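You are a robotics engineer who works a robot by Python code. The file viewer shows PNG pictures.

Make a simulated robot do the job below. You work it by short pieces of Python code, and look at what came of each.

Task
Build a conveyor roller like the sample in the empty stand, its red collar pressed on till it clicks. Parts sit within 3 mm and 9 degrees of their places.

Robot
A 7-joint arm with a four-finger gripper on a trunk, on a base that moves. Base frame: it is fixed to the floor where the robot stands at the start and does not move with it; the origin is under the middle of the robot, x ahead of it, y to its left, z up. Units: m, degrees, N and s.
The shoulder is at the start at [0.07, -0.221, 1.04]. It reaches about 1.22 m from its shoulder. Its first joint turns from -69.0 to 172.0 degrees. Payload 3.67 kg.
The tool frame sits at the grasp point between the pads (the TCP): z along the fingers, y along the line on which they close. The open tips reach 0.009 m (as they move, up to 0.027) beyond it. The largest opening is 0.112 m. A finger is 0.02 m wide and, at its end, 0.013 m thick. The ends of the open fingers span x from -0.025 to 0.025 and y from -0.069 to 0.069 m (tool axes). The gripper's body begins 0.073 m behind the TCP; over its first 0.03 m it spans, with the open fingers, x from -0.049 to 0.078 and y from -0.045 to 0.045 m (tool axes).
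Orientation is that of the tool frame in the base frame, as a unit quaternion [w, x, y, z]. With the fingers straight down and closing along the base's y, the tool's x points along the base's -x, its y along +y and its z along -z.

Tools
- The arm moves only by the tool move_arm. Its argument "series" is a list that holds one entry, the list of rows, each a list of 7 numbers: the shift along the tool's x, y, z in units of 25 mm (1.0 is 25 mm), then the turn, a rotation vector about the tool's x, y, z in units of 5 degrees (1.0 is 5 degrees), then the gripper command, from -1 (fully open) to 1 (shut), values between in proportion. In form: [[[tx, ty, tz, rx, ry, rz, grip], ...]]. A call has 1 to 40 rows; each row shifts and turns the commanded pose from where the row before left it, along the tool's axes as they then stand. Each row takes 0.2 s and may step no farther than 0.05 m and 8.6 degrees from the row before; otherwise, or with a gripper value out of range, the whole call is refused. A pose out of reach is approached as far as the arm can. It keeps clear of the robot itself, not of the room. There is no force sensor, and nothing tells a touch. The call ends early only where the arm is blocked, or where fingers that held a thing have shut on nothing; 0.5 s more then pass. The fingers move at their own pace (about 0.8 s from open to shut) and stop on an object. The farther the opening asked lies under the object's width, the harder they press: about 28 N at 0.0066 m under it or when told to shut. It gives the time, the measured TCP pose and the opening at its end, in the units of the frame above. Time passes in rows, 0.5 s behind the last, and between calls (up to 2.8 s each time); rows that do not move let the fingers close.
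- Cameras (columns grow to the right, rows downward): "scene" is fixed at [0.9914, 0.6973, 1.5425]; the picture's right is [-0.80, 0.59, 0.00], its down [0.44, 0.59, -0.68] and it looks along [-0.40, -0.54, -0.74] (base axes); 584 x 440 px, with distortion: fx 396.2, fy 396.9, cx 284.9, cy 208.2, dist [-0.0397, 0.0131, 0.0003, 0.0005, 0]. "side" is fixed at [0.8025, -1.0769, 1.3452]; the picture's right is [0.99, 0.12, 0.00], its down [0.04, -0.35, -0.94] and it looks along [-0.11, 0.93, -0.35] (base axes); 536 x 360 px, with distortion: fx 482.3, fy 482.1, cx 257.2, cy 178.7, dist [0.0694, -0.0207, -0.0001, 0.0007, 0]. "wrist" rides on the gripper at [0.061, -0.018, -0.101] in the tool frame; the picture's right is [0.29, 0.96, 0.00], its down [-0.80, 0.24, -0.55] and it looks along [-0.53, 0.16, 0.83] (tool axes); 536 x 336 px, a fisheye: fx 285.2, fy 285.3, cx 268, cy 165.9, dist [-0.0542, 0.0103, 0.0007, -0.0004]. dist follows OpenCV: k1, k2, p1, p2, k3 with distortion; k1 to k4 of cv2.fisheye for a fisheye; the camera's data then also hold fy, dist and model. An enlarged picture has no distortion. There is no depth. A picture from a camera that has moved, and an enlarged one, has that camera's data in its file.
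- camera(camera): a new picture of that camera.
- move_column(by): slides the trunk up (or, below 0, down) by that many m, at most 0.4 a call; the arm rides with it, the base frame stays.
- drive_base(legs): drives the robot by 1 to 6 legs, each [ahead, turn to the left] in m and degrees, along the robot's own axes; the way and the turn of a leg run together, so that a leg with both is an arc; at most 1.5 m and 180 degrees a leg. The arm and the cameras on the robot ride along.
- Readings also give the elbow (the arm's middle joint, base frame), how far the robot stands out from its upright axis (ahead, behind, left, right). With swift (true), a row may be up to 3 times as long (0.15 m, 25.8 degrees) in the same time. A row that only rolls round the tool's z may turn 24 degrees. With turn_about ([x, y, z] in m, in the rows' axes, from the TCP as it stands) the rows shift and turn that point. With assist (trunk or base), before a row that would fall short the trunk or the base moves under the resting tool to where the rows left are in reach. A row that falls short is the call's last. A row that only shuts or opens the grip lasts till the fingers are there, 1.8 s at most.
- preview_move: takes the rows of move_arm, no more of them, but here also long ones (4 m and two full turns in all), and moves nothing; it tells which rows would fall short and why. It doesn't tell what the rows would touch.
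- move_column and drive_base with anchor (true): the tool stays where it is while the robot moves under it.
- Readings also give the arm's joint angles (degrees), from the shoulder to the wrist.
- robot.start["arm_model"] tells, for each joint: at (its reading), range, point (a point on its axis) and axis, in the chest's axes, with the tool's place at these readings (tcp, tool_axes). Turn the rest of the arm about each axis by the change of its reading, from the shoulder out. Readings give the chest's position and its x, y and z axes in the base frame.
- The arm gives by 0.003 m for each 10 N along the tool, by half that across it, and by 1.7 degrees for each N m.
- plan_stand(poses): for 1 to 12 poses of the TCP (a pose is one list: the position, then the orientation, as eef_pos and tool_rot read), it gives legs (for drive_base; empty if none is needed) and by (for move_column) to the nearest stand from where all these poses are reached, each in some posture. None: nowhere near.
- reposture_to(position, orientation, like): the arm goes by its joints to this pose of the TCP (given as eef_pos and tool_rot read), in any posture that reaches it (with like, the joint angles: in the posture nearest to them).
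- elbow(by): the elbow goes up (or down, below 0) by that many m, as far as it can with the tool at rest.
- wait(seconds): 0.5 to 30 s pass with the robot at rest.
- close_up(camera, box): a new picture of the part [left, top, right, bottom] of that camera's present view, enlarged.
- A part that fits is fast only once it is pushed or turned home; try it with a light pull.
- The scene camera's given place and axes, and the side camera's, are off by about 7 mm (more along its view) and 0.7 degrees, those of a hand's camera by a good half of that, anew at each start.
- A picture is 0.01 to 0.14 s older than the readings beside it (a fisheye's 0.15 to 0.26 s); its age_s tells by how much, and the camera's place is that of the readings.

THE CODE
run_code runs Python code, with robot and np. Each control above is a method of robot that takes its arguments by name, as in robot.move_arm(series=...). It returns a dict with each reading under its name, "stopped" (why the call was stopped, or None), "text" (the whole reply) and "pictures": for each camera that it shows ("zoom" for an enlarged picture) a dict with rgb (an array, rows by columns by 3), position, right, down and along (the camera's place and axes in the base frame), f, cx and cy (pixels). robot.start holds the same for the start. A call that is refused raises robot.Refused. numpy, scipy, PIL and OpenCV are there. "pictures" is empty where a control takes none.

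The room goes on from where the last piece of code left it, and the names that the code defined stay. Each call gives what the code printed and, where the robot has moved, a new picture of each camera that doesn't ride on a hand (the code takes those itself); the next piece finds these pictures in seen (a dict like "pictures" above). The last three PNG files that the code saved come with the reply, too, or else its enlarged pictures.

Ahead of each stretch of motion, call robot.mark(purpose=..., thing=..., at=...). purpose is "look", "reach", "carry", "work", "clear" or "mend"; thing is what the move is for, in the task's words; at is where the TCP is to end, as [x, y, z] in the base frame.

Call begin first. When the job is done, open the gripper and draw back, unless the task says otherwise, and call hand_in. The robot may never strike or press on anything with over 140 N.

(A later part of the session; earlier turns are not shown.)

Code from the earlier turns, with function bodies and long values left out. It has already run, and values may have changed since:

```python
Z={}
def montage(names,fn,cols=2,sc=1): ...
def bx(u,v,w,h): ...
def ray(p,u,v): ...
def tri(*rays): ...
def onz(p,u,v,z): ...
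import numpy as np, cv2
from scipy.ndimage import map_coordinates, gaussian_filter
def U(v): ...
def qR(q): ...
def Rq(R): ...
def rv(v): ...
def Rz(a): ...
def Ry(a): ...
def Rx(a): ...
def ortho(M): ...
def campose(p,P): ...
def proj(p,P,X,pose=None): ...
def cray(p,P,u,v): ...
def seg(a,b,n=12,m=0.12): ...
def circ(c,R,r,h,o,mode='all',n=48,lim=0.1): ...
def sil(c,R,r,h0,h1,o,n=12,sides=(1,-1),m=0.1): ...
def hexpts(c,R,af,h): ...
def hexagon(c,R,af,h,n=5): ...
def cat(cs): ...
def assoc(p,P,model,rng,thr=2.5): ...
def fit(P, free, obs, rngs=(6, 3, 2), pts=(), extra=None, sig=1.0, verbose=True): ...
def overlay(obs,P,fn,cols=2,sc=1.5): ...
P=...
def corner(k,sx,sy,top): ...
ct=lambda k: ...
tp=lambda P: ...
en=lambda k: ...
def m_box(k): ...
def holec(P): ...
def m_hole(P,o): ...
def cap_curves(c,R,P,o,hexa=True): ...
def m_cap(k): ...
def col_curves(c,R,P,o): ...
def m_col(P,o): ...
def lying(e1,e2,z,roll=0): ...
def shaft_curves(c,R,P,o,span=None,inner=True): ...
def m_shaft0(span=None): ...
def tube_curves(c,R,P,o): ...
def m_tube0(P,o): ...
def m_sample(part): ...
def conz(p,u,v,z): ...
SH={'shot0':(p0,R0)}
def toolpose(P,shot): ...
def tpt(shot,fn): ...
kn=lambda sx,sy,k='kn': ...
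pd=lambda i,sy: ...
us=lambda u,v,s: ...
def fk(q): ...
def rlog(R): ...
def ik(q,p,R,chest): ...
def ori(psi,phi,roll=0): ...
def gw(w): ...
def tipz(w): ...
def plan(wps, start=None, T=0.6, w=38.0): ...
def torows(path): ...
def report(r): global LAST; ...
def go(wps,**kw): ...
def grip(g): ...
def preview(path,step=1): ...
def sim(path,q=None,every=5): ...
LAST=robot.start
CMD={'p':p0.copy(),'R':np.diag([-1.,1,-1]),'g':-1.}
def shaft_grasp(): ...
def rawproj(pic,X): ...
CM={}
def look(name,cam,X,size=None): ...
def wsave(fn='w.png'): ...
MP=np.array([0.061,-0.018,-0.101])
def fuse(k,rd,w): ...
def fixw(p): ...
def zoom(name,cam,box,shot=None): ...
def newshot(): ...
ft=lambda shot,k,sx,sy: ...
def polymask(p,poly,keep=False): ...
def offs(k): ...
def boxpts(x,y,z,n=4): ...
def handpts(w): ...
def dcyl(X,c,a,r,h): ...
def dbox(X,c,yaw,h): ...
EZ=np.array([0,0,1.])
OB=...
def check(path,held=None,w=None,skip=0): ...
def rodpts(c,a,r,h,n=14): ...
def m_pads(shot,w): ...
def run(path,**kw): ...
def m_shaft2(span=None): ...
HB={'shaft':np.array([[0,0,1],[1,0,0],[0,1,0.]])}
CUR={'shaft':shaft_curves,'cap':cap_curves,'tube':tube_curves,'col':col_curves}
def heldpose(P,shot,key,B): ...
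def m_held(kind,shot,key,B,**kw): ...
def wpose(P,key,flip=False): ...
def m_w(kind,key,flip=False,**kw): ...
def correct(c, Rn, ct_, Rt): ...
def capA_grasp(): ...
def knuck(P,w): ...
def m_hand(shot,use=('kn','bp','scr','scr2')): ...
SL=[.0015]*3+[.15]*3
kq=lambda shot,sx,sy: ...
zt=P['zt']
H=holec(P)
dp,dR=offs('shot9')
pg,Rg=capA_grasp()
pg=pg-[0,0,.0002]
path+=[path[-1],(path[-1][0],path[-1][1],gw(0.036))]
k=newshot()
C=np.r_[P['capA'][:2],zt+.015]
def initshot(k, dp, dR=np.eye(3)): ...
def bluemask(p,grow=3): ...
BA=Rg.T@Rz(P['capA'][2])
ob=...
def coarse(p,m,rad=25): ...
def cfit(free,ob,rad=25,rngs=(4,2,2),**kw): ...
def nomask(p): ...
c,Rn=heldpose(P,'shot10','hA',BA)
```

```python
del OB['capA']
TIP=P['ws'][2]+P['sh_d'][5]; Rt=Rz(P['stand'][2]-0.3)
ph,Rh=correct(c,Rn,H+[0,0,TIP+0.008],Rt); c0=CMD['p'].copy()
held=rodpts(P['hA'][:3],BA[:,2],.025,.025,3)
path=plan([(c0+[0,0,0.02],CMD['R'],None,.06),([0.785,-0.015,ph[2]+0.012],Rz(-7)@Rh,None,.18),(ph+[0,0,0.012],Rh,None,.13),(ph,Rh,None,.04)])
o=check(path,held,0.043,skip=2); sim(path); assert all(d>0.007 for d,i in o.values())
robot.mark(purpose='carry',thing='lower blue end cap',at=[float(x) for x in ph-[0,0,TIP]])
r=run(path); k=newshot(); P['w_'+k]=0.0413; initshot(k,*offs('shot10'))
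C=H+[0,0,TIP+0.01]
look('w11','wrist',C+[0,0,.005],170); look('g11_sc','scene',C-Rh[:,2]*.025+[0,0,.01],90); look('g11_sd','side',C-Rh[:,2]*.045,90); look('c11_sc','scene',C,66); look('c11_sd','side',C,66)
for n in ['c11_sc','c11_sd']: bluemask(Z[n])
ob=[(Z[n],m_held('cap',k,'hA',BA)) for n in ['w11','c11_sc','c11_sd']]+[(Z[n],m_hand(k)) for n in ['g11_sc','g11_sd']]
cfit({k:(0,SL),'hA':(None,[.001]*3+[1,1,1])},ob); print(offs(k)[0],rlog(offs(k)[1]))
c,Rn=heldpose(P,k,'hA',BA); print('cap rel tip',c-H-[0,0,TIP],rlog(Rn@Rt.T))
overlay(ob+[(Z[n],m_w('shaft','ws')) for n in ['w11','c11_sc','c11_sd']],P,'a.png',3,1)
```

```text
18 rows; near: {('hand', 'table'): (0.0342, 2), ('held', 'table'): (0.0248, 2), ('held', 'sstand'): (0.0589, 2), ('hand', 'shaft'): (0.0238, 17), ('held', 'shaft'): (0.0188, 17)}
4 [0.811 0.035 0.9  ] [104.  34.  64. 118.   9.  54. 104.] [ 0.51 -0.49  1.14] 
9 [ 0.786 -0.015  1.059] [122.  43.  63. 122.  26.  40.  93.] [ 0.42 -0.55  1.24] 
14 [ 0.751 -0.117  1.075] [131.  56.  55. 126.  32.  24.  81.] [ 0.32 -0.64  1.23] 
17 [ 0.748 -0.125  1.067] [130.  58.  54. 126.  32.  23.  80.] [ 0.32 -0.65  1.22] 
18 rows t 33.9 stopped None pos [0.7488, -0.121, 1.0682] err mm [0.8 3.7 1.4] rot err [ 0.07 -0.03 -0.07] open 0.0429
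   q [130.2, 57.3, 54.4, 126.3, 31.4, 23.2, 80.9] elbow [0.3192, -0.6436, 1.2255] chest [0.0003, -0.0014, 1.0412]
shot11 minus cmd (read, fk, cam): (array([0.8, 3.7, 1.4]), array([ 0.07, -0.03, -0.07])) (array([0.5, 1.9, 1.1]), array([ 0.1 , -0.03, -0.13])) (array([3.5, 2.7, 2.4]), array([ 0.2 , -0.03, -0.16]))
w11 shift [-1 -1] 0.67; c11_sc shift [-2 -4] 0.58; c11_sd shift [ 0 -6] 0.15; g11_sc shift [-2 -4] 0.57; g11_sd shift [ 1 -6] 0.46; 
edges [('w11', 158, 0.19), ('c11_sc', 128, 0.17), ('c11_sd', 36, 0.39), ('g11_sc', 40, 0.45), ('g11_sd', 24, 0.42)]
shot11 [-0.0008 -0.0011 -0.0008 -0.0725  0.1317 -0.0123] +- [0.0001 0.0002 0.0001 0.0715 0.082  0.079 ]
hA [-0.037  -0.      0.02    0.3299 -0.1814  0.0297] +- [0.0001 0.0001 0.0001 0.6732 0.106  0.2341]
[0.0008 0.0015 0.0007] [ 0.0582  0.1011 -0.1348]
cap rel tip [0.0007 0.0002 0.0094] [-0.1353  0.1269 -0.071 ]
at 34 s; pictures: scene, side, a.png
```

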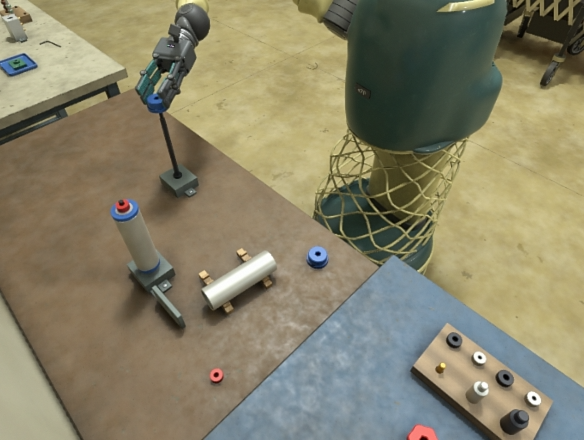

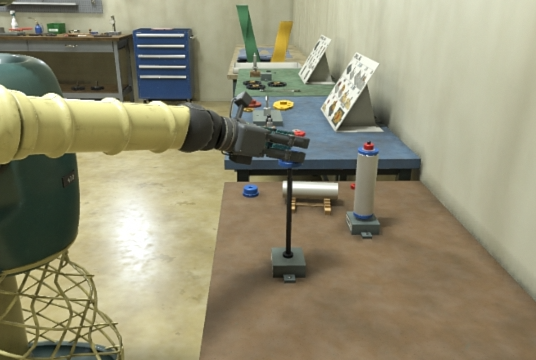

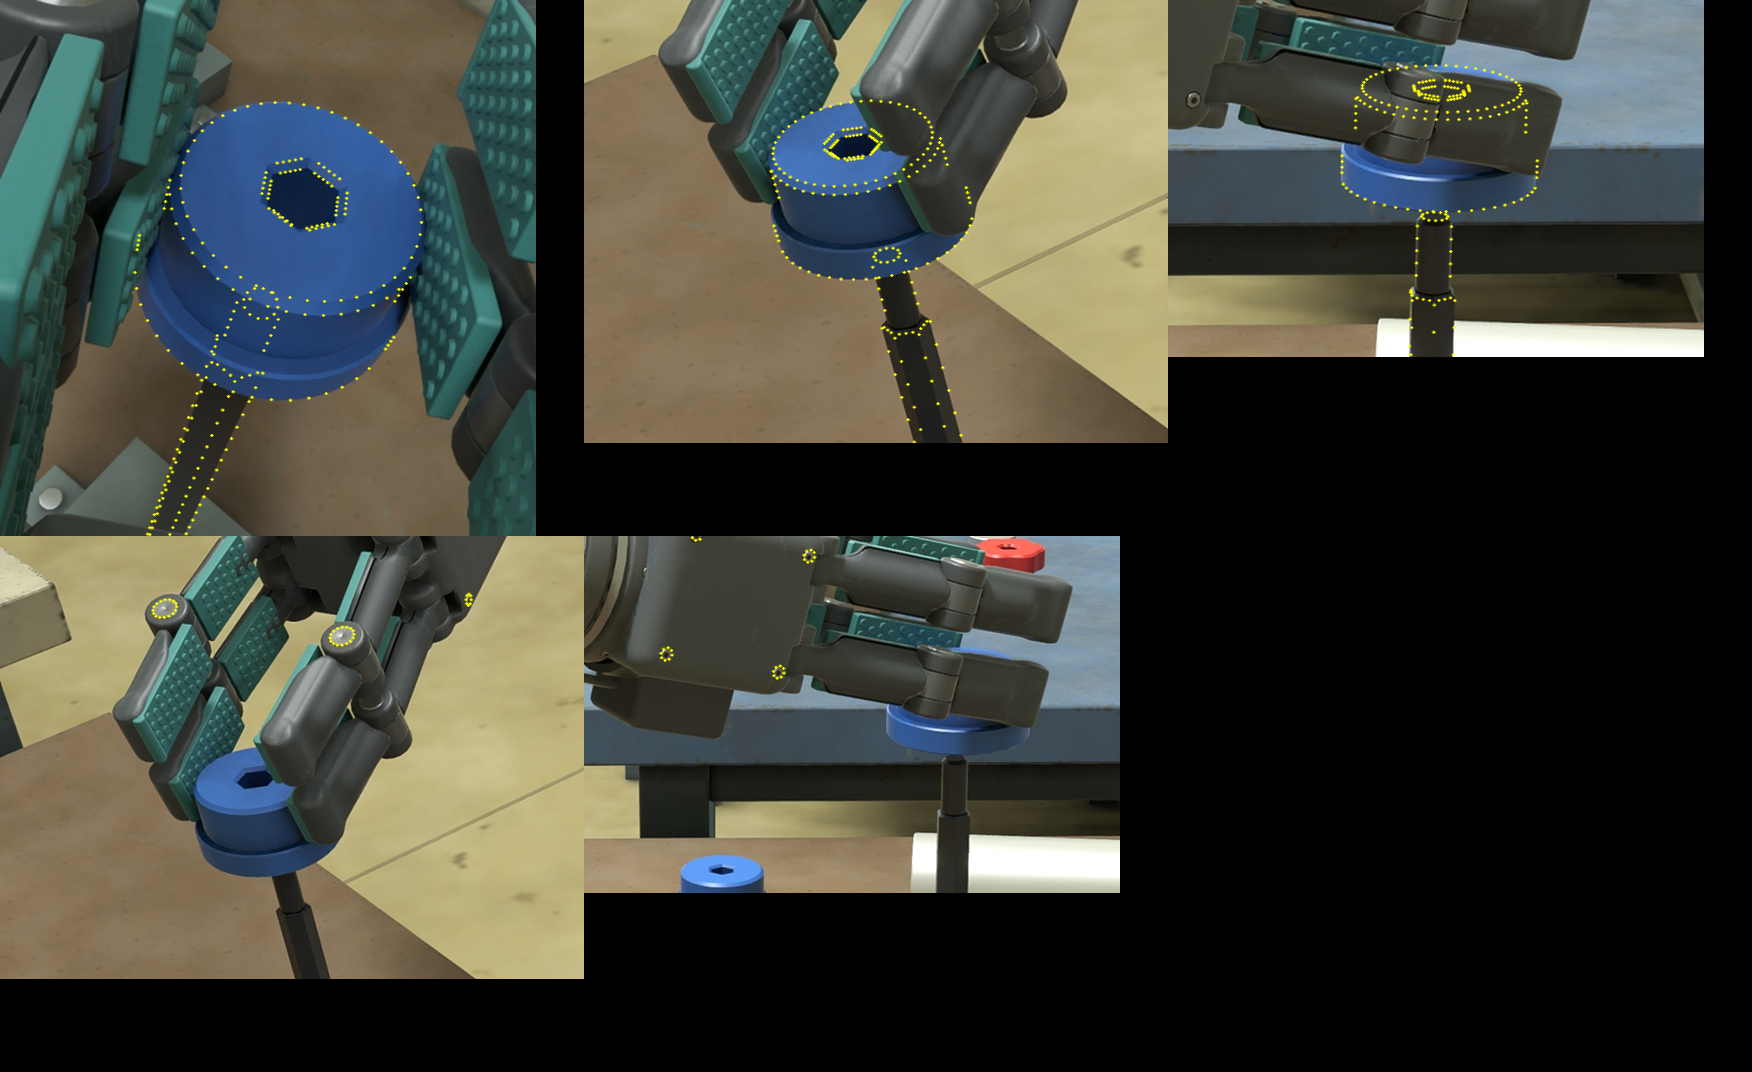

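```python
AXp=H+[-0.0001,-0.0003,0]
pa,Ra=correct(c,Rn,AXp+[0,0,TIP+0.002],Rt)
r=go([(pa,Ra,None,.02),(pa-[0,0,0.019],Ra,None,.03),(pa-[0,0,0.030],Ra,None,.015)],T=0.4)
def measure(kind,key,B,C,w,prev,free_sig=[.001]*3+[1,1,1],wsize=170,extra=(),mask=bluemask,**kw):
    k=newshot(); P['w_'+k]=w; initshot(k,*offs(prev)); n=k[4:]; R=CMD['R']
    a=[look('w'+n,'wrist',C,wsize),look('c%s_sc'%n,'scene',C,66),look('c%s_sd'%n,'side',C,66)]
    g=[look('g%s_sc'%n,'scene',CMD['p']-R[:,2]*.05,90),look('g%s_sd'%n,'side',CMD['p']-R[:,2]*.06,90)]
    for p in a[1:]:
        if mask: mask(p)
    ob=[(p,m_held(kind,k,key,B,**kw)) for p in a if p]+[(p,m_hand(k)) for p in g if p]
    cfit({k:(0,SL),key:(None,free_sig)},ob); print('offset',offs(k)[0],rlog(offs(k)[1]))
    overlay(ob+[(p,m) for p in a if p for m in extra],P,'a.png',3,1)
    return (k,)+heldpose(P,k,key,B)
k,c,Rn=measure('cap','hA',BA,H+[0,0,TIP-0.018],0.0413,k,extra=[m_w('shaft','ws')]); print('cap rel tip',c-AXp-[0,0,TIP],rlog(Rn@Rt.T))
```

```text
11 rows t 36.2 stopped None pos [0.747, -0.1248, 1.0303] err mm [-0.1  0.5  0.9] rot err [-0.06  0.01 -0.31] open 0.0429
   q [124.4, 58.7, 56.8, 127.1, 25.3, 24.4, 82.8] elbow [0.3243, -0.6479, 1.1906] chest [0.0002, -0.0015, 1.0412]
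shot12 minus cmd (read, fk, cam): (array([-0.1,  0.5,  0.9]), array([-0.06,  0.01, -0.31])) (array([0.5, 0.4, 3.1]), array([-0.05, -0.12, -0.18])) (array([3.6, 1.9, 2.7]), array([ 0.02,  0.06, -0.11]))
w12 shift [0 0] 0.68; c12_sc shift [-2 -5] 0.52; c12_sd shift [-3 -3] 0.21; g12_sc shift [-1 -4] 0.38; g12_sd shift [-3 -1] 0.47; 
edges [('w12', 159, 0.19), ('c12_sc', 121, 0.19), ('c12_sd', 45, 0.27), ('g12_sc', 95, 0.55), ('g12_sd', 32, 0.84)]
shot12 [-0.0008 -0.0006 -0.0006 -0.0254  0.1305  0.0155] +- [0.0001 0.0001 0.0001 0.07   0.0698 0.0737]
hA [-0.037  -0.0001  0.02    0.3319 -0.1724  0.1014] +- [0.0001 0.0001 0.0001 0.6892 0.1057 0.2365]
offset [0.0006 0.0004 0.0015] [-0.0502  0.1219 -0.1757]
cap rel tip [-0.0003 -0.0012 -0.0272] [-0.0481  0.0555 -0.0601]
at 36 s; pictures: scene, side, a.png
```

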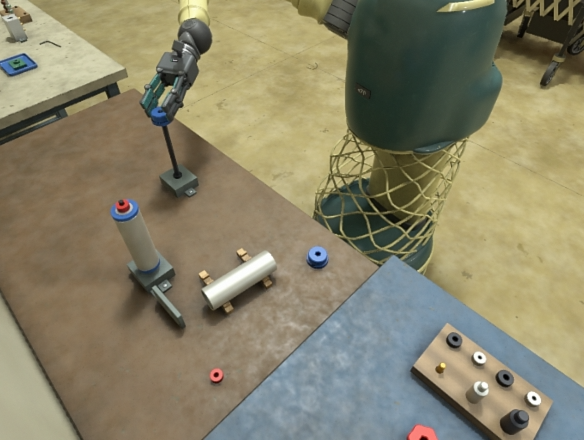

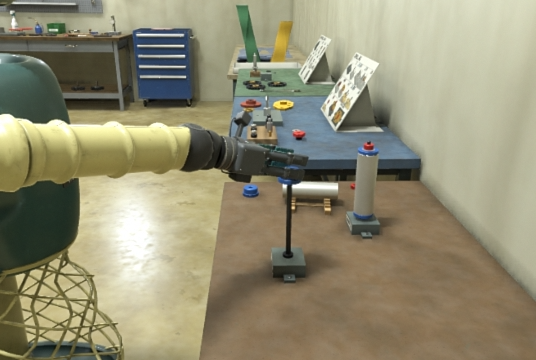

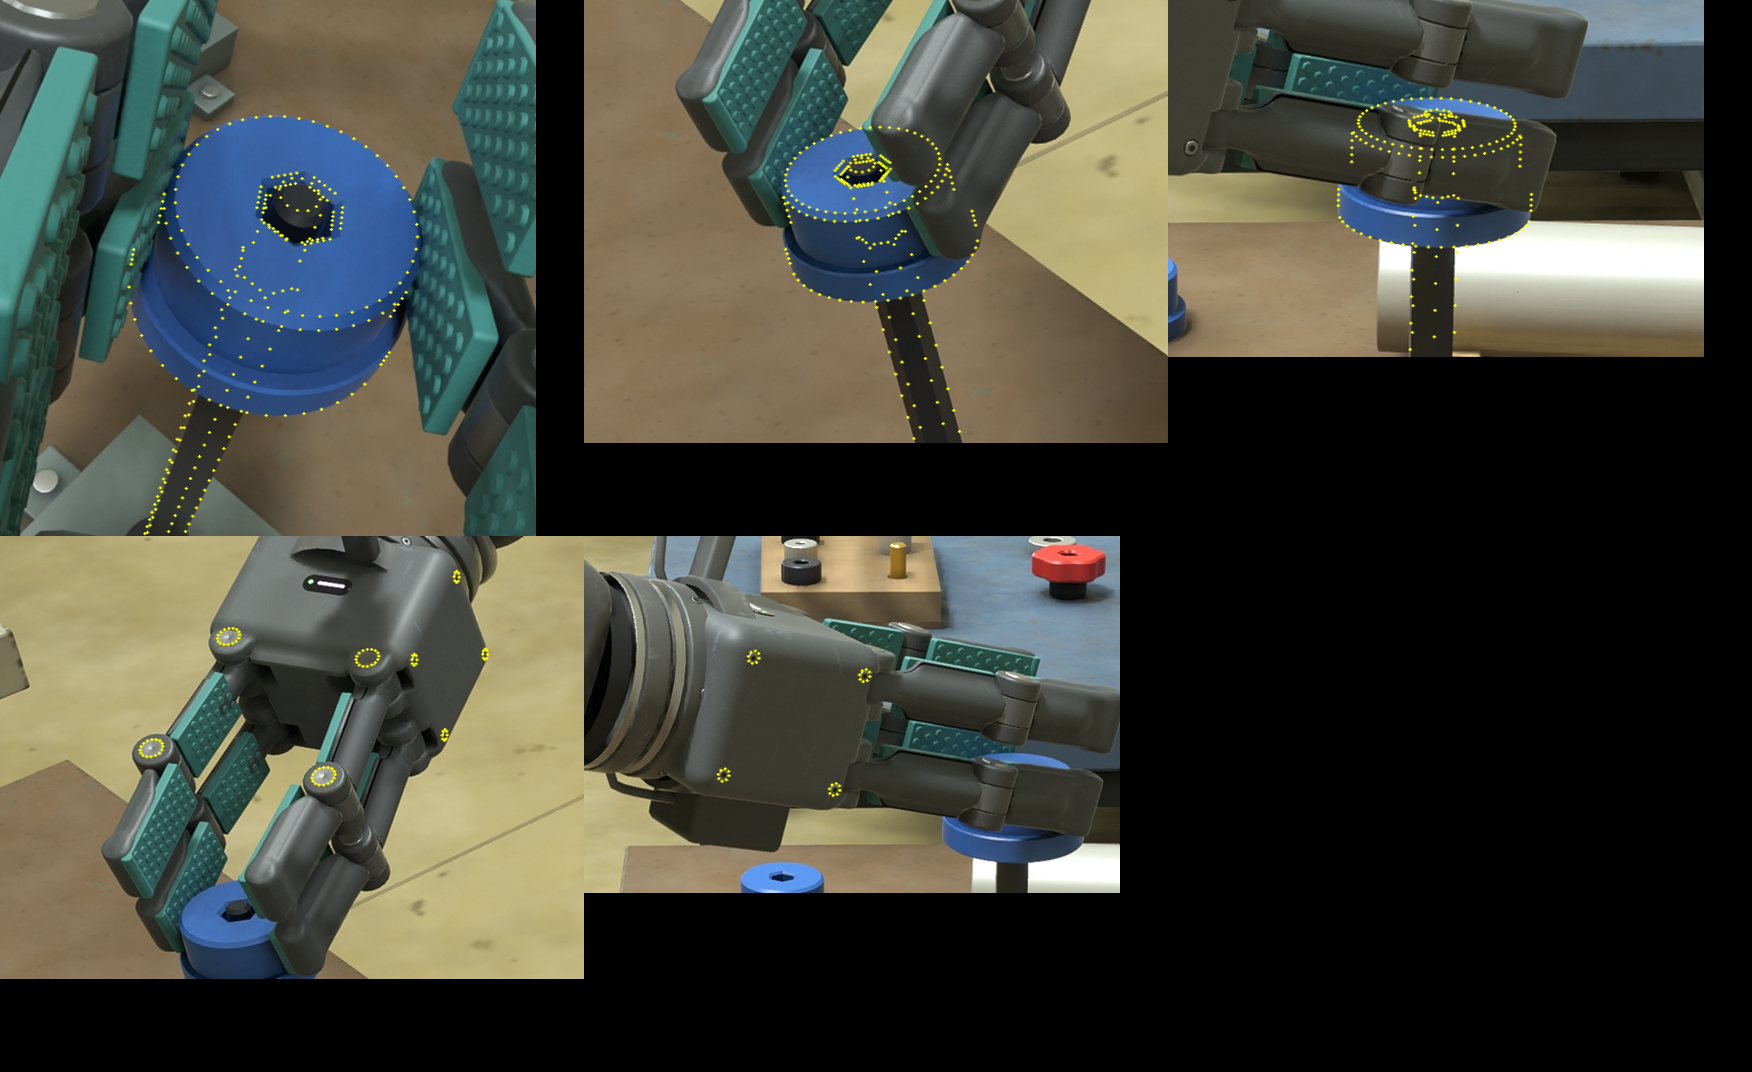

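```python
pa,Ra=correct(c,Rn,AXp+[0,0,0.15],Rn); pb=pa-[0,0,0.15-0.0082]
path=plan([(pa,Ra,None,.05),(pb+[0,0,0.012],Ra,None,.07),(pb,Ra,None,.025)],T=0.5); check(path,None,0.042)
r=run(path)
k,c,Rn=measure('cap','hA',BA,H+[0,0,0.02],0.0413,k,extra=[m_w('shaft','ws')]); print('cap rel stand',c-AXp,rlog(Rn@Rt.T))
```

```text
18 rows; near: {('hand', 'shaft'): (0.0137, 0), ('hand', 'stand'): (0.0162, 17), ('hand', 'table'): (0.047, 17)}
18 rows t 40.1 stopped None pos [0.7482, -0.1221, 0.859] err mm [0.9 2.  1.8] rot err [ 0.05 -0.01  0.38] open 0.0429
   q [96.7, 60.3, 66.8, 125.6, -2.2, 27.0, 92.4] elbow [0.3574, -0.6574, 1.0583] chest [-0.0, -0.0014, 1.0413]
shot13 minus cmd (read, fk, cam): (array([0.9, 2. , 1.8]), array([ 0.05, -0.01,  0.38])) (array([-0.1, -0.2,  2.8]), array([ 0.04, -0.14,  0.19])) (array([2.5, 1.5, 3. ]), array([ 0.22, -0.01,  0.27]))
w13 shift [0 0] 0.53; c13_sc shift [0 0] 0.34; c13_sd shift [-1  0] 0.14; g13_sc shift [-1  0] 0.56; g13_sd shift [1 2] 0.33; 
edges [('w13', 135, 0.21), ('c13_sc', 102, 0.2), ('c13_sd', 60, 0.33), ('g13_sc', 64, 0.38), ('g13_sd', 32, 0.37)]
shot13 [-0.0008 -0.0007 -0.0012 -0.0498  0.0407 -0.1259] +- [0.0001 0.0001 0.0001 0.0758 0.0815 0.0724]
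hA [-0.037  -0.      0.02    0.4068 -0.1864 -0.0714] +- [0.0001 0.0001 0.0001 0.7317 0.1254 0.259 ]
offset [0.0004 0.0001 0.0013] [ 0.0634 -0.0069  0.1514]
cap rel stand [-0.0001 -0.0002  0.0081] [-0.057  -0.1498  0.3886]
at 40 s; pictures: scene, side, a.png
```

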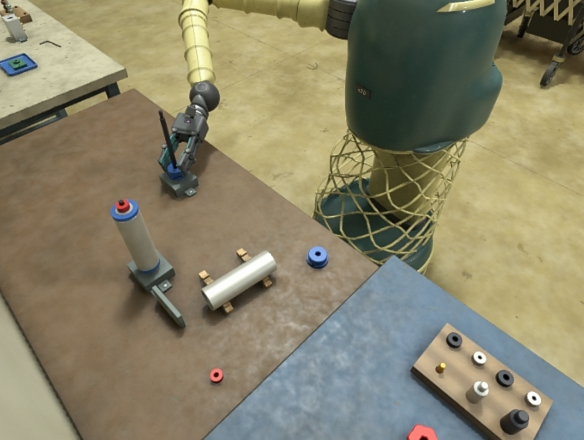

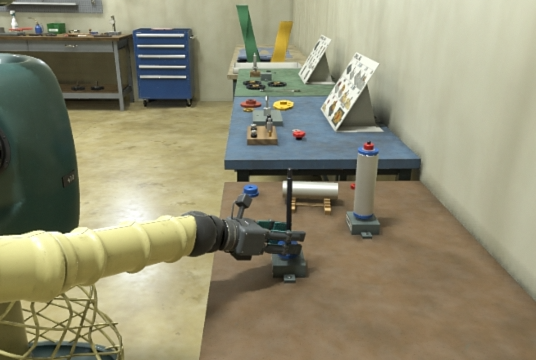

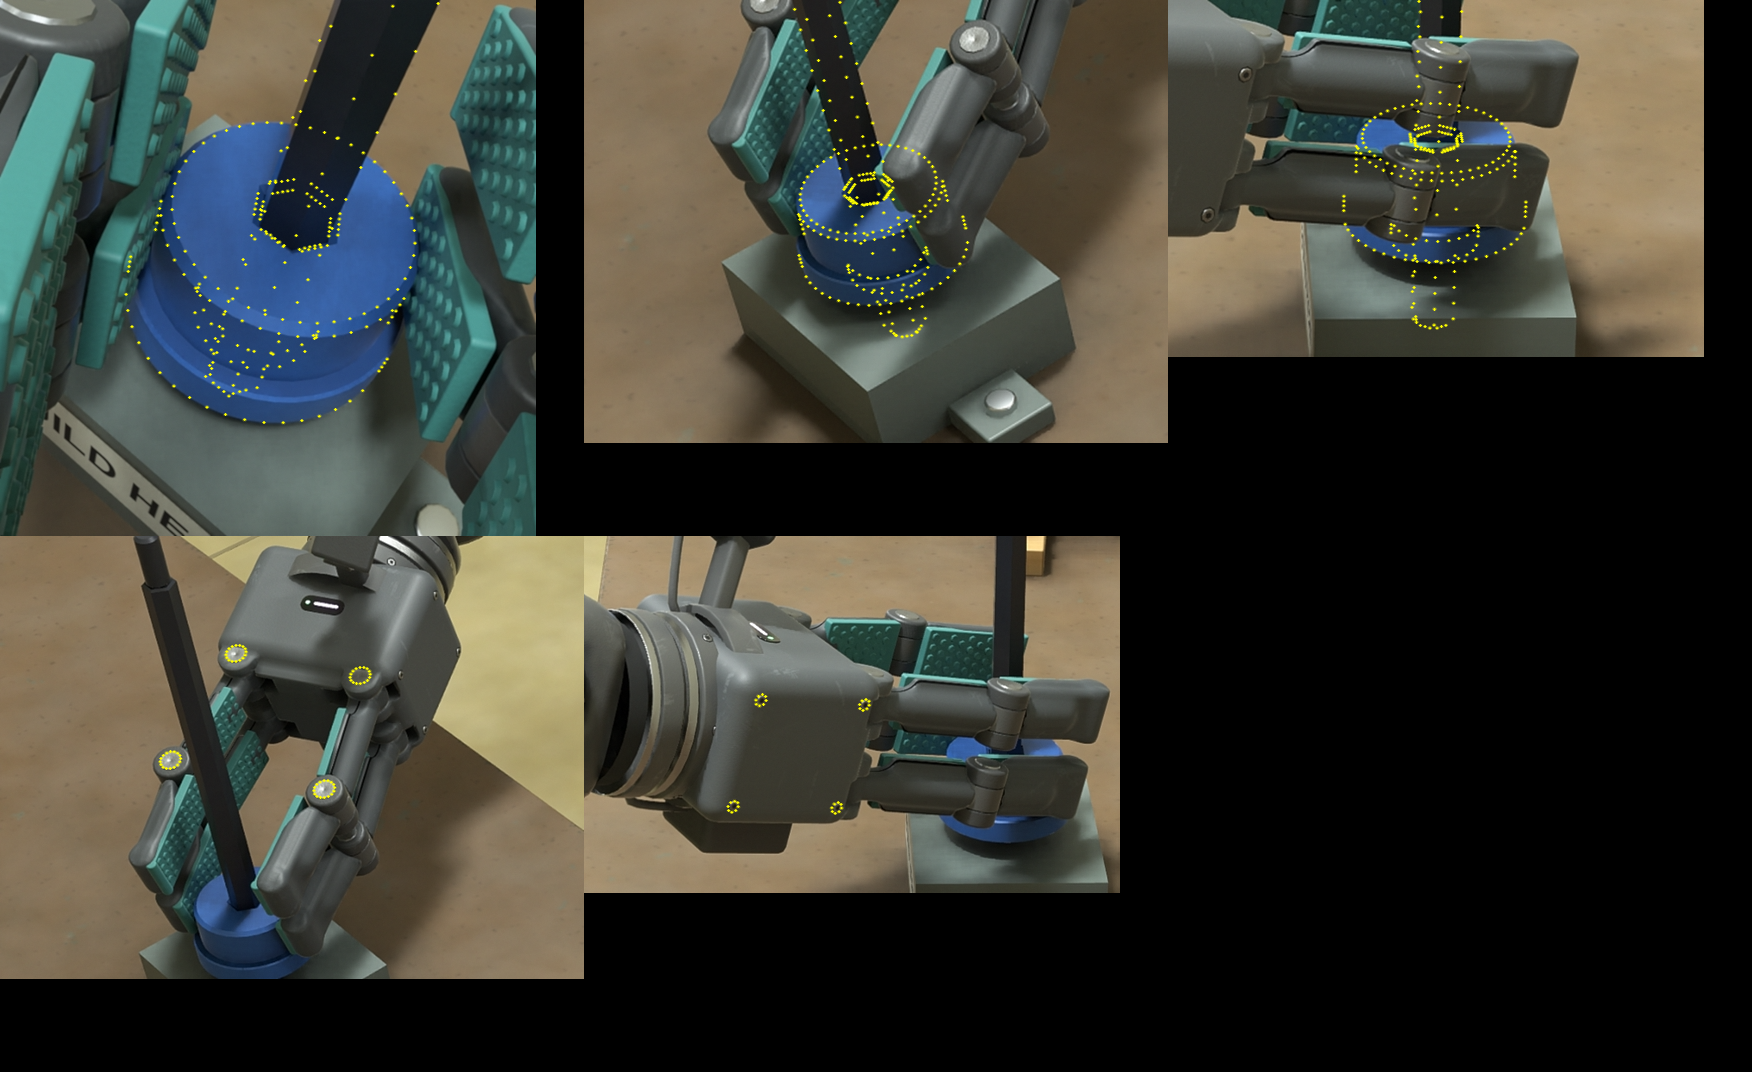

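```python
OB['capA']=lambda X:dcyl(X,H+[0,0,.008],EZ,.0218,.025)
zoom('sc_t1','scene',bx(258,262,66,50)); zoom('sc_t2','scene',bx(215,292,66,50))
m_tube2=lambda P,o:m_tube0(dict(P,tube=P['tube2']),o)
P['tube2'][2]=P['tube'][2]; fit(P,{'tube2':(None,[.003,.003,1e-5,1])},[(Z[n],m_tube2) for n in ['sc_t1','sc_t2']],rngs=(5,3,2))
def tube_grasp():
    s=P['tube2']; R=Rz(s[3])@Rx(15)@ori(0,90); return np.r_[s[:2]+0.08*Rz(s[3])[:2,0],zt+s[2]]-R[:,2]*0.010,R
OB['tube']=lambda X:dcyl(X,np.r_[P['tube2'][:2],zt+.039],Rz(P['tube2'][3])[:,0],.025,.16)
pg,Rg=tube_grasp(); ph=pg-Rg[:,2]*0.055
c,R=CMD['p'].copy(),CMD['R'].copy()
def slerp(A,B,t): return A@rv(rlog(A.T@B)*t)
pa=[(c,R,gw(0.068))]
pb=plan([(c-R[:,2]*0.07+[0,0,.015],R,None,.1),([0.68,-0.03,0.925],slerp(R,Rg,.35),None,.16),(ph-Rg[:,2]*0.04,Rg,None,.2),(ph,Rg,None,.1)],start=pa[-1])
o=check(pb); sim(pb); assert all(d>0.009 for d,i in o.values())
robot.mark(purpose='clear',thing='lower blue end cap',at=[float(x) for x in c]); r=run(pa)
robot.mark(purpose='reach',thing='tube',at=[float(x) for x in pg]); r=run(pb)
def locate(prev,wobs=()):
    k=newshot(); P['w_'+k]=LAST['opening']; initshot(k,*offs(prev)); n=k[4:]; R=CMD['R']
    g=[look('g%s_sc'%n,'scene',CMD['p']-R[:,2]*.06,90),look('g%s_sd'%n,'side',CMD['p']-R[:,2]*.07,90)]
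    ob=[(p,m_hand(k)) for p in g if p]
    for i,(X,size,m) in enumerate(wobs):
        p=look('w%s_%d'%(n,i),'wrist',X,size)
        if p: ob.append((p,m))
    cfit({k:(0,SL)},ob); print('offset',offs(k)[0],rlog(offs(k)[1])); overlay(ob,P,'a.png',3,1); return k
k=locate(k,[([0.74,0.265,zt+.045],170,m_tube2)])
```

```text
edges [('sc_t1', 10, 0.73), ('sc_t2', 42, 0.3)]
tube2 [0.7149 0.2639 0.039  1.164 ] +- [0.0001 0.0002 0.     0.0813]
21 rows; near: {('hand', 'table'): (0.0493, 0), ('hand', 'stand'): (0.0185, 0), ('hand', 'shaft'): (0.0109, 7), ('hand', 'capA'): (0.0122, 0), ('hand', 'tube'): (0.0286, 20), ('hand', 'rack'): (0.0419, 20)}
4 [ 0.702 -0.152  0.888] [104.  66.  63. 132.   5.  27.  88.] [ 0.31 -0.68  1.08] 
9 [ 0.688 -0.024  0.922] [122.  43.  57. 130.  51.  40.  88.] [ 0.42 -0.55  1.24] 
14 [0.758 0.152 0.921] [119.  16.  63.  98. 108.  49.  67.] [ 0.52 -0.34  1.27] 
19 [0.795 0.248 0.884] [110.   3.  67.  75. 123.  62.  61.] [ 0.57 -0.22  1.2 ] 
20 [0.795 0.249 0.881] [109.   3.  67.  75. 123.  62.  61.] [ 0.57 -0.22  1.2 ] 
1 rows t 40.8 stopped None pos [0.7482, -0.1228, 0.8577] err mm [0.9 1.3 0.5] rot err [ 0.02 -0.01  0.23] open 0.0675
   q [96.4, 60.3, 66.9, 125.5, -2.5, 26.9, 92.6] elbow [0.3562, -0.6569, 1.0598] chest [0.0001, -0.0014, 1.0412]
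21 rows t 45.4 stopped None pos [0.7965, 0.2514, 0.8818] err mm [1.3 2.7 0.8] rot err [-0.18 -0.07  0.21] open 0.0675
   q [108.5, 3.4, 68.6, 74.9, 121.1, 63.2, 61.2] elbow [0.5691, -0.2169, 1.1948] chest [0.0003, -0.0011, 1.0412]
shot14 minus cmd (read, fk, cam): (array([1.3, 2.7, 0.8]), array([-0.18, -0.07,  0.21])) (array([-0.1,  1.2,  0.4]), array([-0.08,  0.04,  0.21])) (array([ 1.4,  1.1, -0.6]), array([ 0.01, -0.06,  0.12]))
g14_sc shift [0 9] 0.42; g14_sd shift [2 0] 0.39; w14_0 shift [15  6] 0.6; 
edges [('g14_sc', 32, 0.57), ('g14_sd', 31, 0.54), ('w14_0', 48, 0.18)]
shot14 [ 0.0006  0.0013  0.001   0.3092  0.2262 -0.0541] +- [0.0001 0.0001 0.0001 0.0414 0.043  0.0693]
offset [0.0011 0.0035 0.0015] [0.2337 0.194  0.1212]
at 45 s; pictures: scene, side, a.png
```

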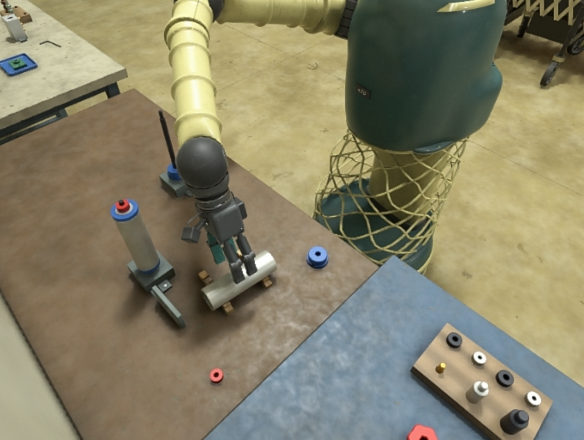

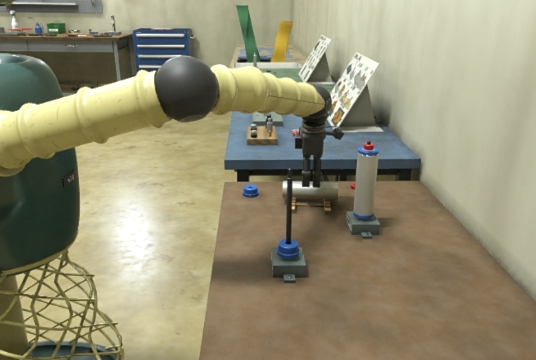

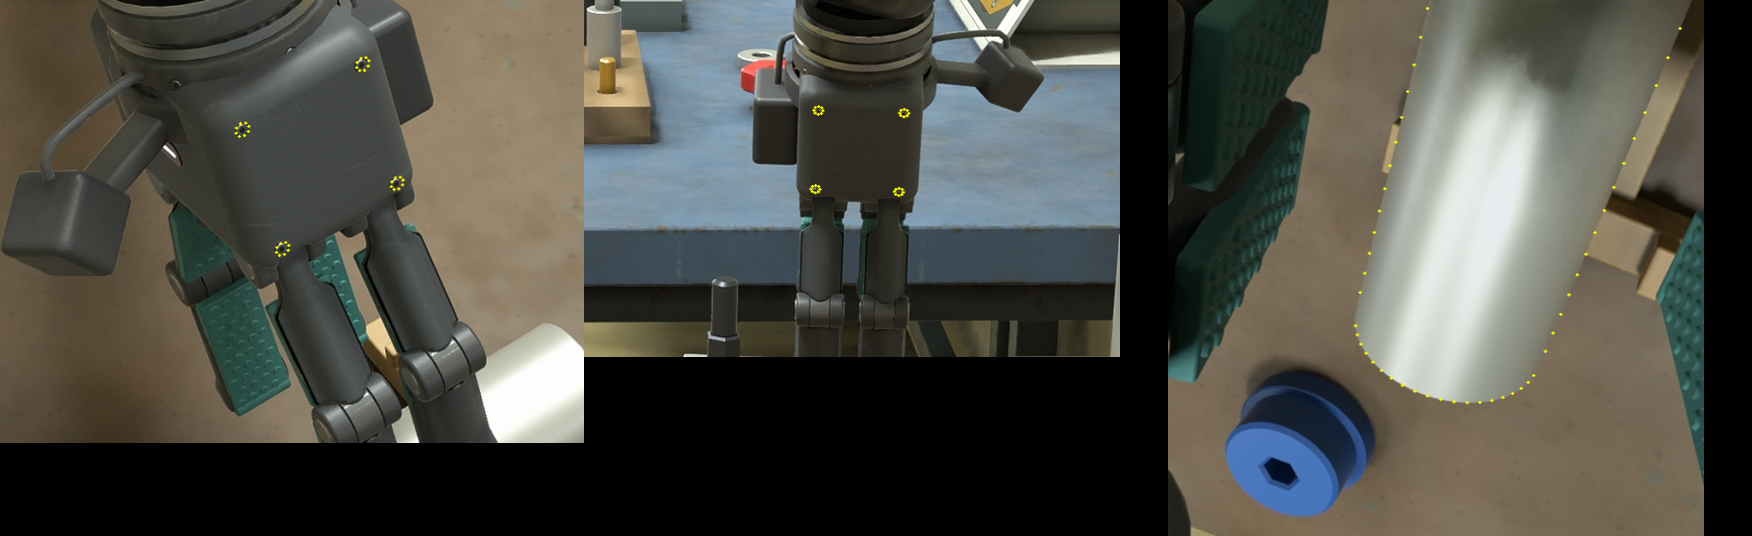

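```python
look('w14_capB','wrist',np.r_[P['capB'][:2],zt+.015],60)
ob=[(Z['g14_sc'],m_hand(k)),(Z['g14_sd'],m_hand(k)),(Z['w14_0'],m_tube2),(Z['w14_capB'],m_cap('capB')),(Z['sc_t2'],m_tube2),(Z['sc_capB'],m_cap('capB')),(Z['sd_capB'],m_cap('capB'))]
cfit({k:(0,SL),'tube2':(None,[.001,.001,.0002,.3]),'capB':(None,[.0003,.0003,2])},ob); dp,dR=offs(k); print(dp,rlog(dR))
pg,Rg=tube_grasp()
path=plan([(pg-dp*0.8,dR.T@Rg,None,0.07)]); path+=[path[-1],(path[-1][0],path[-1][1],gw(0.04))]
r=run(path)
BT=HB['shaft']; P['hT']=np.array([-0.08,0,0.010,0,0,0])
k=newshot(); wsave()
```

```text
g14_sc shift [-2  1] 0.44; g14_sd shift [0 2] 0.4; w14_0 shift [0 0] 0.63; w14_capB shift [-18  -1] 0.75; sc_t2 shift [-7 -5] 0.72; sc_capB shift [0 0] 0.78; sd_capB shift [0 0] 0.68; 
edges [('g14_sc', 32, 0.74), ('g14_sd', 32, 0.63), ('w14_0', 48, 0.16), ('w14_capB', 166, 0.2), ('sc_t2', 71, 0.23), ('sc_capB', 170, 0.14), ('sd_capB', 170, 0.13)]
shot14 [ 0.0007 -0.0001  0.0012 -0.0049  0.1023 -0.0573] +- [0.0001 0.0001 0.0001 0.0436 0.0275 0.0354]
tube2 [0.7156 0.2616 0.039  1.1423] +- [0.0001 0.0001 0.0001 0.0553]
capB [0.6128 0.3031 7.3888] +- [0.     0.     0.7584]
[0.0014 0.0016 0.0014] [-0.0806  0.0706  0.118 ]
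9 rows t 47.7 stopped None pos [0.7934, 0.2603, 0.8269] err mm [-1.1  1.   0.2] rot err [-0.26  0.    0.35] open 0.0484
   q [105.5, 2.1, 66.8, 74.6, 119.0, 60.0, 61.9] elbow [0.5771, -0.2042, 1.1655] chest [0.0002, -0.001, 1.0412]
shot15 minus cmd (read, fk, cam): (array([-1.1,  1. ,  0.2]), array([-0.26,  0.  ,  0.35])) (array([-0.6, -0.3,  1.3]), array([-0.19,  0.  ,  0.28])) (array([ 0.8,  0.5, -0.4]), array([-0.17,  0.13,  0.16]))
at 48 s; pictures: scene, side, w.png
```

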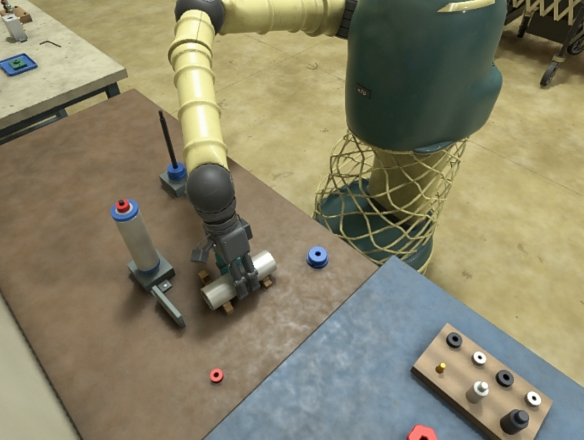

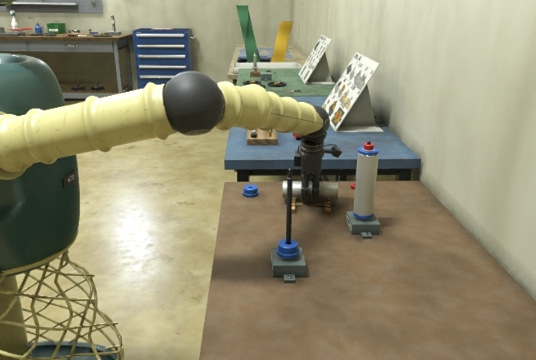

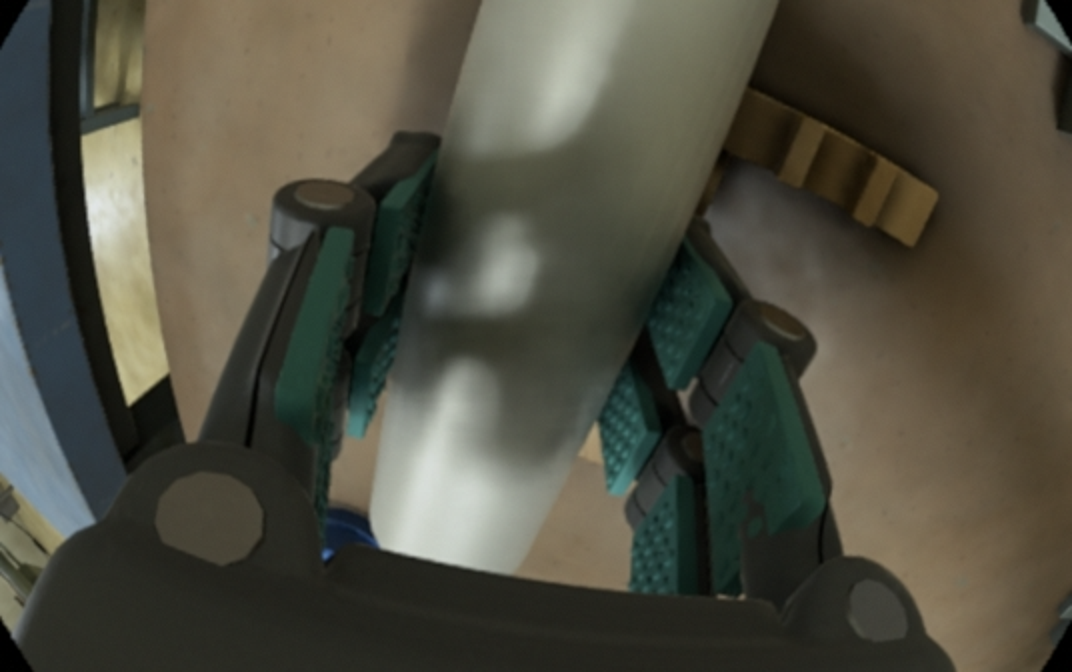

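```python
del OB['tube']
Rs=ori(35,0); dp=np.array([0.0005,0.0005,0.0005]); base=AXp-Rs@P['hT'][:3]-dp; c=CMD['p'].copy(); R=CMD['R'].copy()
held=rodpts(P['hT'][:3],np.array([1.,0,0]),.025,.16,10)
path=plan([(c+[0,0,0.04],R,None,.08),([0.75,0.12,1.05],slerp(R,Rs,.6),None,.18),(base+[0,0.02,TIP+0.035],Rs,None,.18),(base+[0,0,TIP+0.025],Rs,None,.08),(base+[0,0,0.06],Rs,None,.11),(base+[0,0,0.043],Rs,None,.05)],w=34)
o=check(path,held,0.05,skip=3); sim(path); assert all(d>0.008 for d,i in o.values())
robot.mark(purpose='carry',thing='tube',at=[float(x) for x in base+[0,0,0.0172]])
r=run(path)
k=newshot(); P['w_'+k]=LAST['opening']; initshot(k,dp)
def tubeobs(n,z):
    L=[look('t%s_sc'%n,'scene',H+[0,0,z]),look('t%s_sd'%n,'side',H+[0,0,z]),look('t%s_sct'%n,'scene',H+[0,0,z+.15]),look('t%s_sdt'%n,'side',H+[0,0,z+.15])]
    return L
def tube_curves(c,R,P,o,span=None):
    ro,ri,L=P['tube_d']; s=(o-c)@R[:,2]; out=sil(c,R,ro,0,L,o,32,m=0.02)
    for h,see in [(0,s<0),(L,s>L)]:
        out.append(circ(c,R,ro-.0002,h,o,'far' if see else 'near'))
    if span is not None: out=[(X,T,v&np.any([((X-c)@R[:,2]>s0)&((X-c)@R[:,2]<s1) for s0,s1 in span],0)) for X,T,v in out]
    return out
CUR['tube']=tube_curves
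L=tubeobs(k[4:],0.04); P['wt']=np.array([0,0,0.043,0,0,0.]); P['wA']=np.array([0,0,0.0081,0,0,0.])
ob=[(p,m_w('tube','wt')) for p in L]
cfit({'wt':(None,[.003]*3+[1,1,1e-3])},ob)
oa=[(dict(p),m_w('cap','wA',hexa=False)) for p in L[:2]]
for p,m in oa: bluemask(p)
fit(P,{'wA':(None,[.002]*3+[.3,.3,1e-3])},oa,rngs=(3,2))
overlay(ob+[(p,m_w('cap','wA',hexa=False)) for p in L[:2]],P,'a.png',2,1.3)
```

```text
31 rows; near: {('hand', 'table'): (0.0545, 3), ('hand', 'rack'): (0.0287, 3), ('held', 'table'): (0.0536, 3), ('held', 'plate'): (0.0533, 3), ('held', 'rack'): (0.0291, 3), ('held', 'shaft'): (0.0175, 21), ('hand', 'shaft'): (0.0183, 30), ('held', 'capA'): (0.0098, 30), ('held', 'stand'): (0.0425, 30)}
4 [0.789 0.241 0.89 ] [111.   6.  67.  82. 116.  56.  65.] [ 0.56 -0.24  1.22] 
9 [0.761 0.155 1.003] [130.  17.  57. 108.  79.  35.  90.] [ 0.47 -0.34  1.35] 
14 [0.748 0.019 1.086] [130.  39.  59. 125.  29.  38. 106.] [ 0.41 -0.52  1.3 ] 
19 [ 0.746 -0.119  1.116] [121.  60.  64. 129.  -1.  30. 106.] [ 0.32 -0.66  1.17] 
24 [ 0.746 -0.125  1.011] [107.  62.  67. 129. -18.  33. 112.] [ 0.34 -0.67  1.11] 
29 [ 0.746 -0.125  0.933] [ 97.  61.  68. 128. -30.  35. 116.] [ 0.35 -0.66  1.06] 
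30 [ 0.746 -0.125  0.932] [ 96.  61.  68. 128. -30.  35. 117.] [ 0.35 -0.66  1.06] 
31 rows t 54.3 stopped None pos [0.7462, -0.1237, 0.9323] err mm [0.3 1.2 0.6] rot err [-0.05  0.15  0.23] open 0.0484
   q [93.0, 62.0, 72.3, 127.7, -27.9, 33.3, 113.3] elbow [0.3466, -0.6633, 1.0448] chest [0.0002, -0.0015, 1.0419]
shot16 minus cmd (read, fk, cam): (array([0.3, 1.2, 0.6]), array([-0.05,  0.15,  0.23])) (array([0.3, 0.5, 1.8]), array([-0.1 ,  0.16,  0.27])) (array([2.5, 1.6, 3.5]), array([-0.06,  0.25,  0.34]))
t16_sc shift [ 0 -4] 0.62; t16_sd shift [-3 -1] 0.58; t16_sct shift [-1 -3] 0.66; t16_sdt shift [-2 -1] 0.81; 
edges [('t16_sc', 47, 0.14), ('t16_sd', 37, 0.12), ('t16_sct', 54, 0.22), ('t16_sdt', 47, 0.26)]
wt [-0.0008 -0.001   0.0435 -0.0663  0.2217 -0.    ] +- [0.0001 0.0001 0.     0.0829 0.0322 0.001 ]
edges [('t16_sc', 85, 0.13), ('t16_sd', 84, 0.18)]
wA [-0.0002 -0.0003  0.0081  0.0312 -0.0302  0.    ] +- [0.0001 0.0001 0.     0.1914 0.1387 0.001 ]
at 54 s; pictures: scene, side, a.png
```

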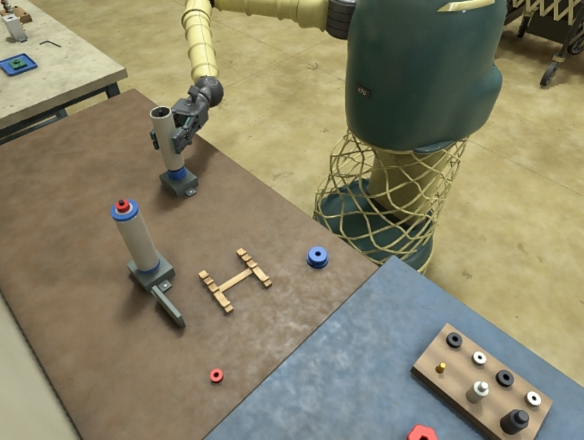

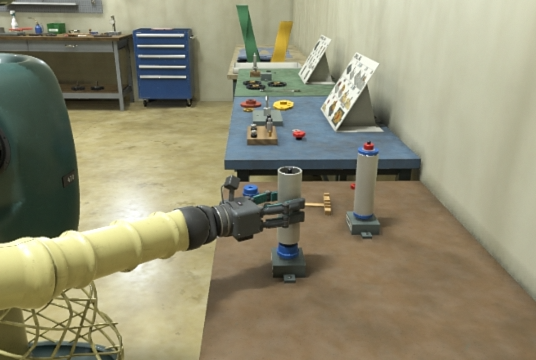

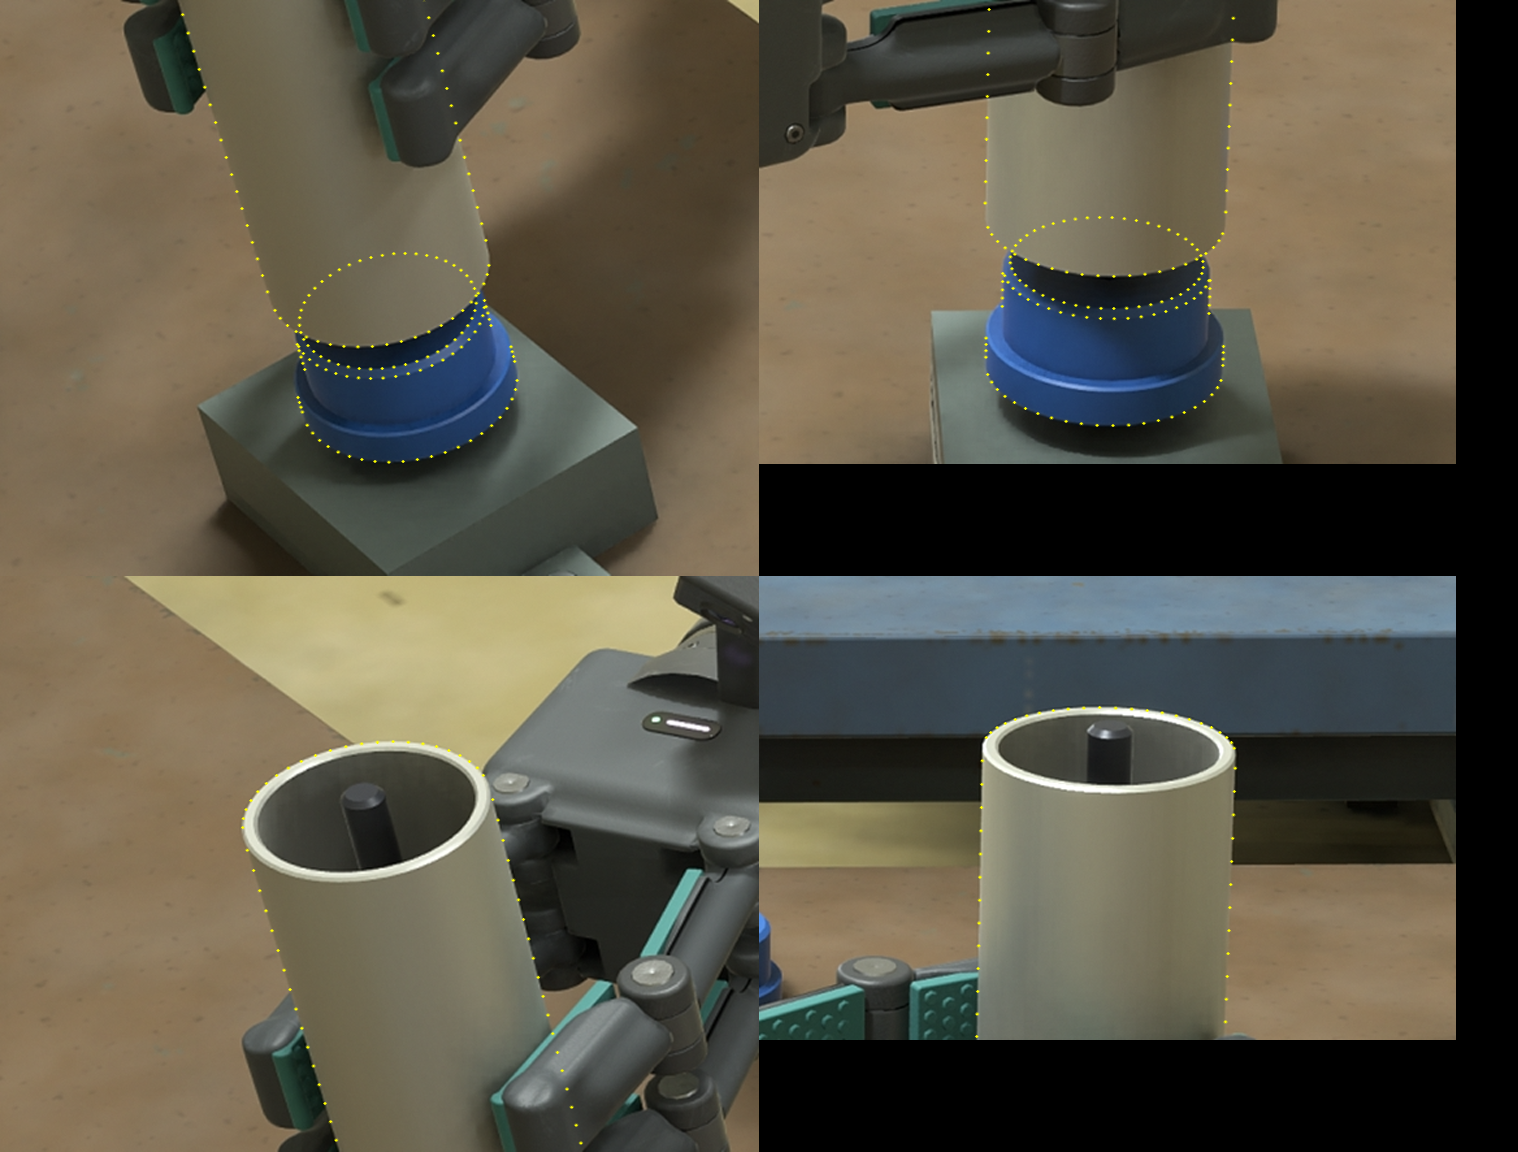

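```python
c,Rn=wpose(P,'wt'); Rtt=slerp(Rn,Rz(P['stand'][2]),0.6)
pa,Ra=correct(c,Rn,H+[-0.0002,-0.0003,0.036],Rtt)
r=go([(pa,Ra,None,.02),(pa-[0,0,0.007],Ra,None,.015),(pa-[0,0,0.0192],Ra,None,.025)],T=0.4)
k=newshot(); P['w_'+k]=LAST['opening']; initshot(k,dp)
L=tubeobs(k[4:],0.03); P['wt']=np.array([0,0,0.017,0,0,0.]); ob=[(p,m_w('tube','wt')) for p in L]
cfit({'wt':(None,[.003]*3+[1,1,1e-3])},ob); overlay(ob,P,'a.png',2,1.3)
```

```text
9 rows t 56.3 stopped None pos [0.7476, -0.1219, 0.9067] err mm [1.3 2.4 1.6] rot err [-0.09  0.29  0.23] open 0.0484
   q [90.9, 61.5, 71.5, 126.8, -32.2, 34.1, 115.9] elbow [0.3498, -0.6618, 1.0342] chest [-0.0004, 0.0004, 1.04]
shot17 minus cmd (read, fk, cam): (array([1.3, 2.4, 1.6]), array([-0.09,  0.29,  0.23])) (array([0.5, 1.1, 1.6]), array([-0.11,  0.35,  0.16])) (array([3.7, 0.1, 4.3]), array([-0.03,  0.28,  0.27]))
t17_sc shift [-1 -3] 0.6; t17_sd shift [-1 -1] 0.44; t17_sct shift [-1 -2] 0.62; t17_sdt shift [ 0 -1] 0.7; 
edges [('t17_sc', 52, 0.2), ('t17_sd', 37, 0.17), ('t17_sct', 48, 0.16), ('t17_sdt', 41, 0.4)]
wt [-0.0002 -0.0009  0.0175 -0.1004  0.0761  0.    ] +- [0.0001 0.0001 0.     0.087  0.0359 0.001 ]
at 56 s; pictures: scene, side, a.png
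```

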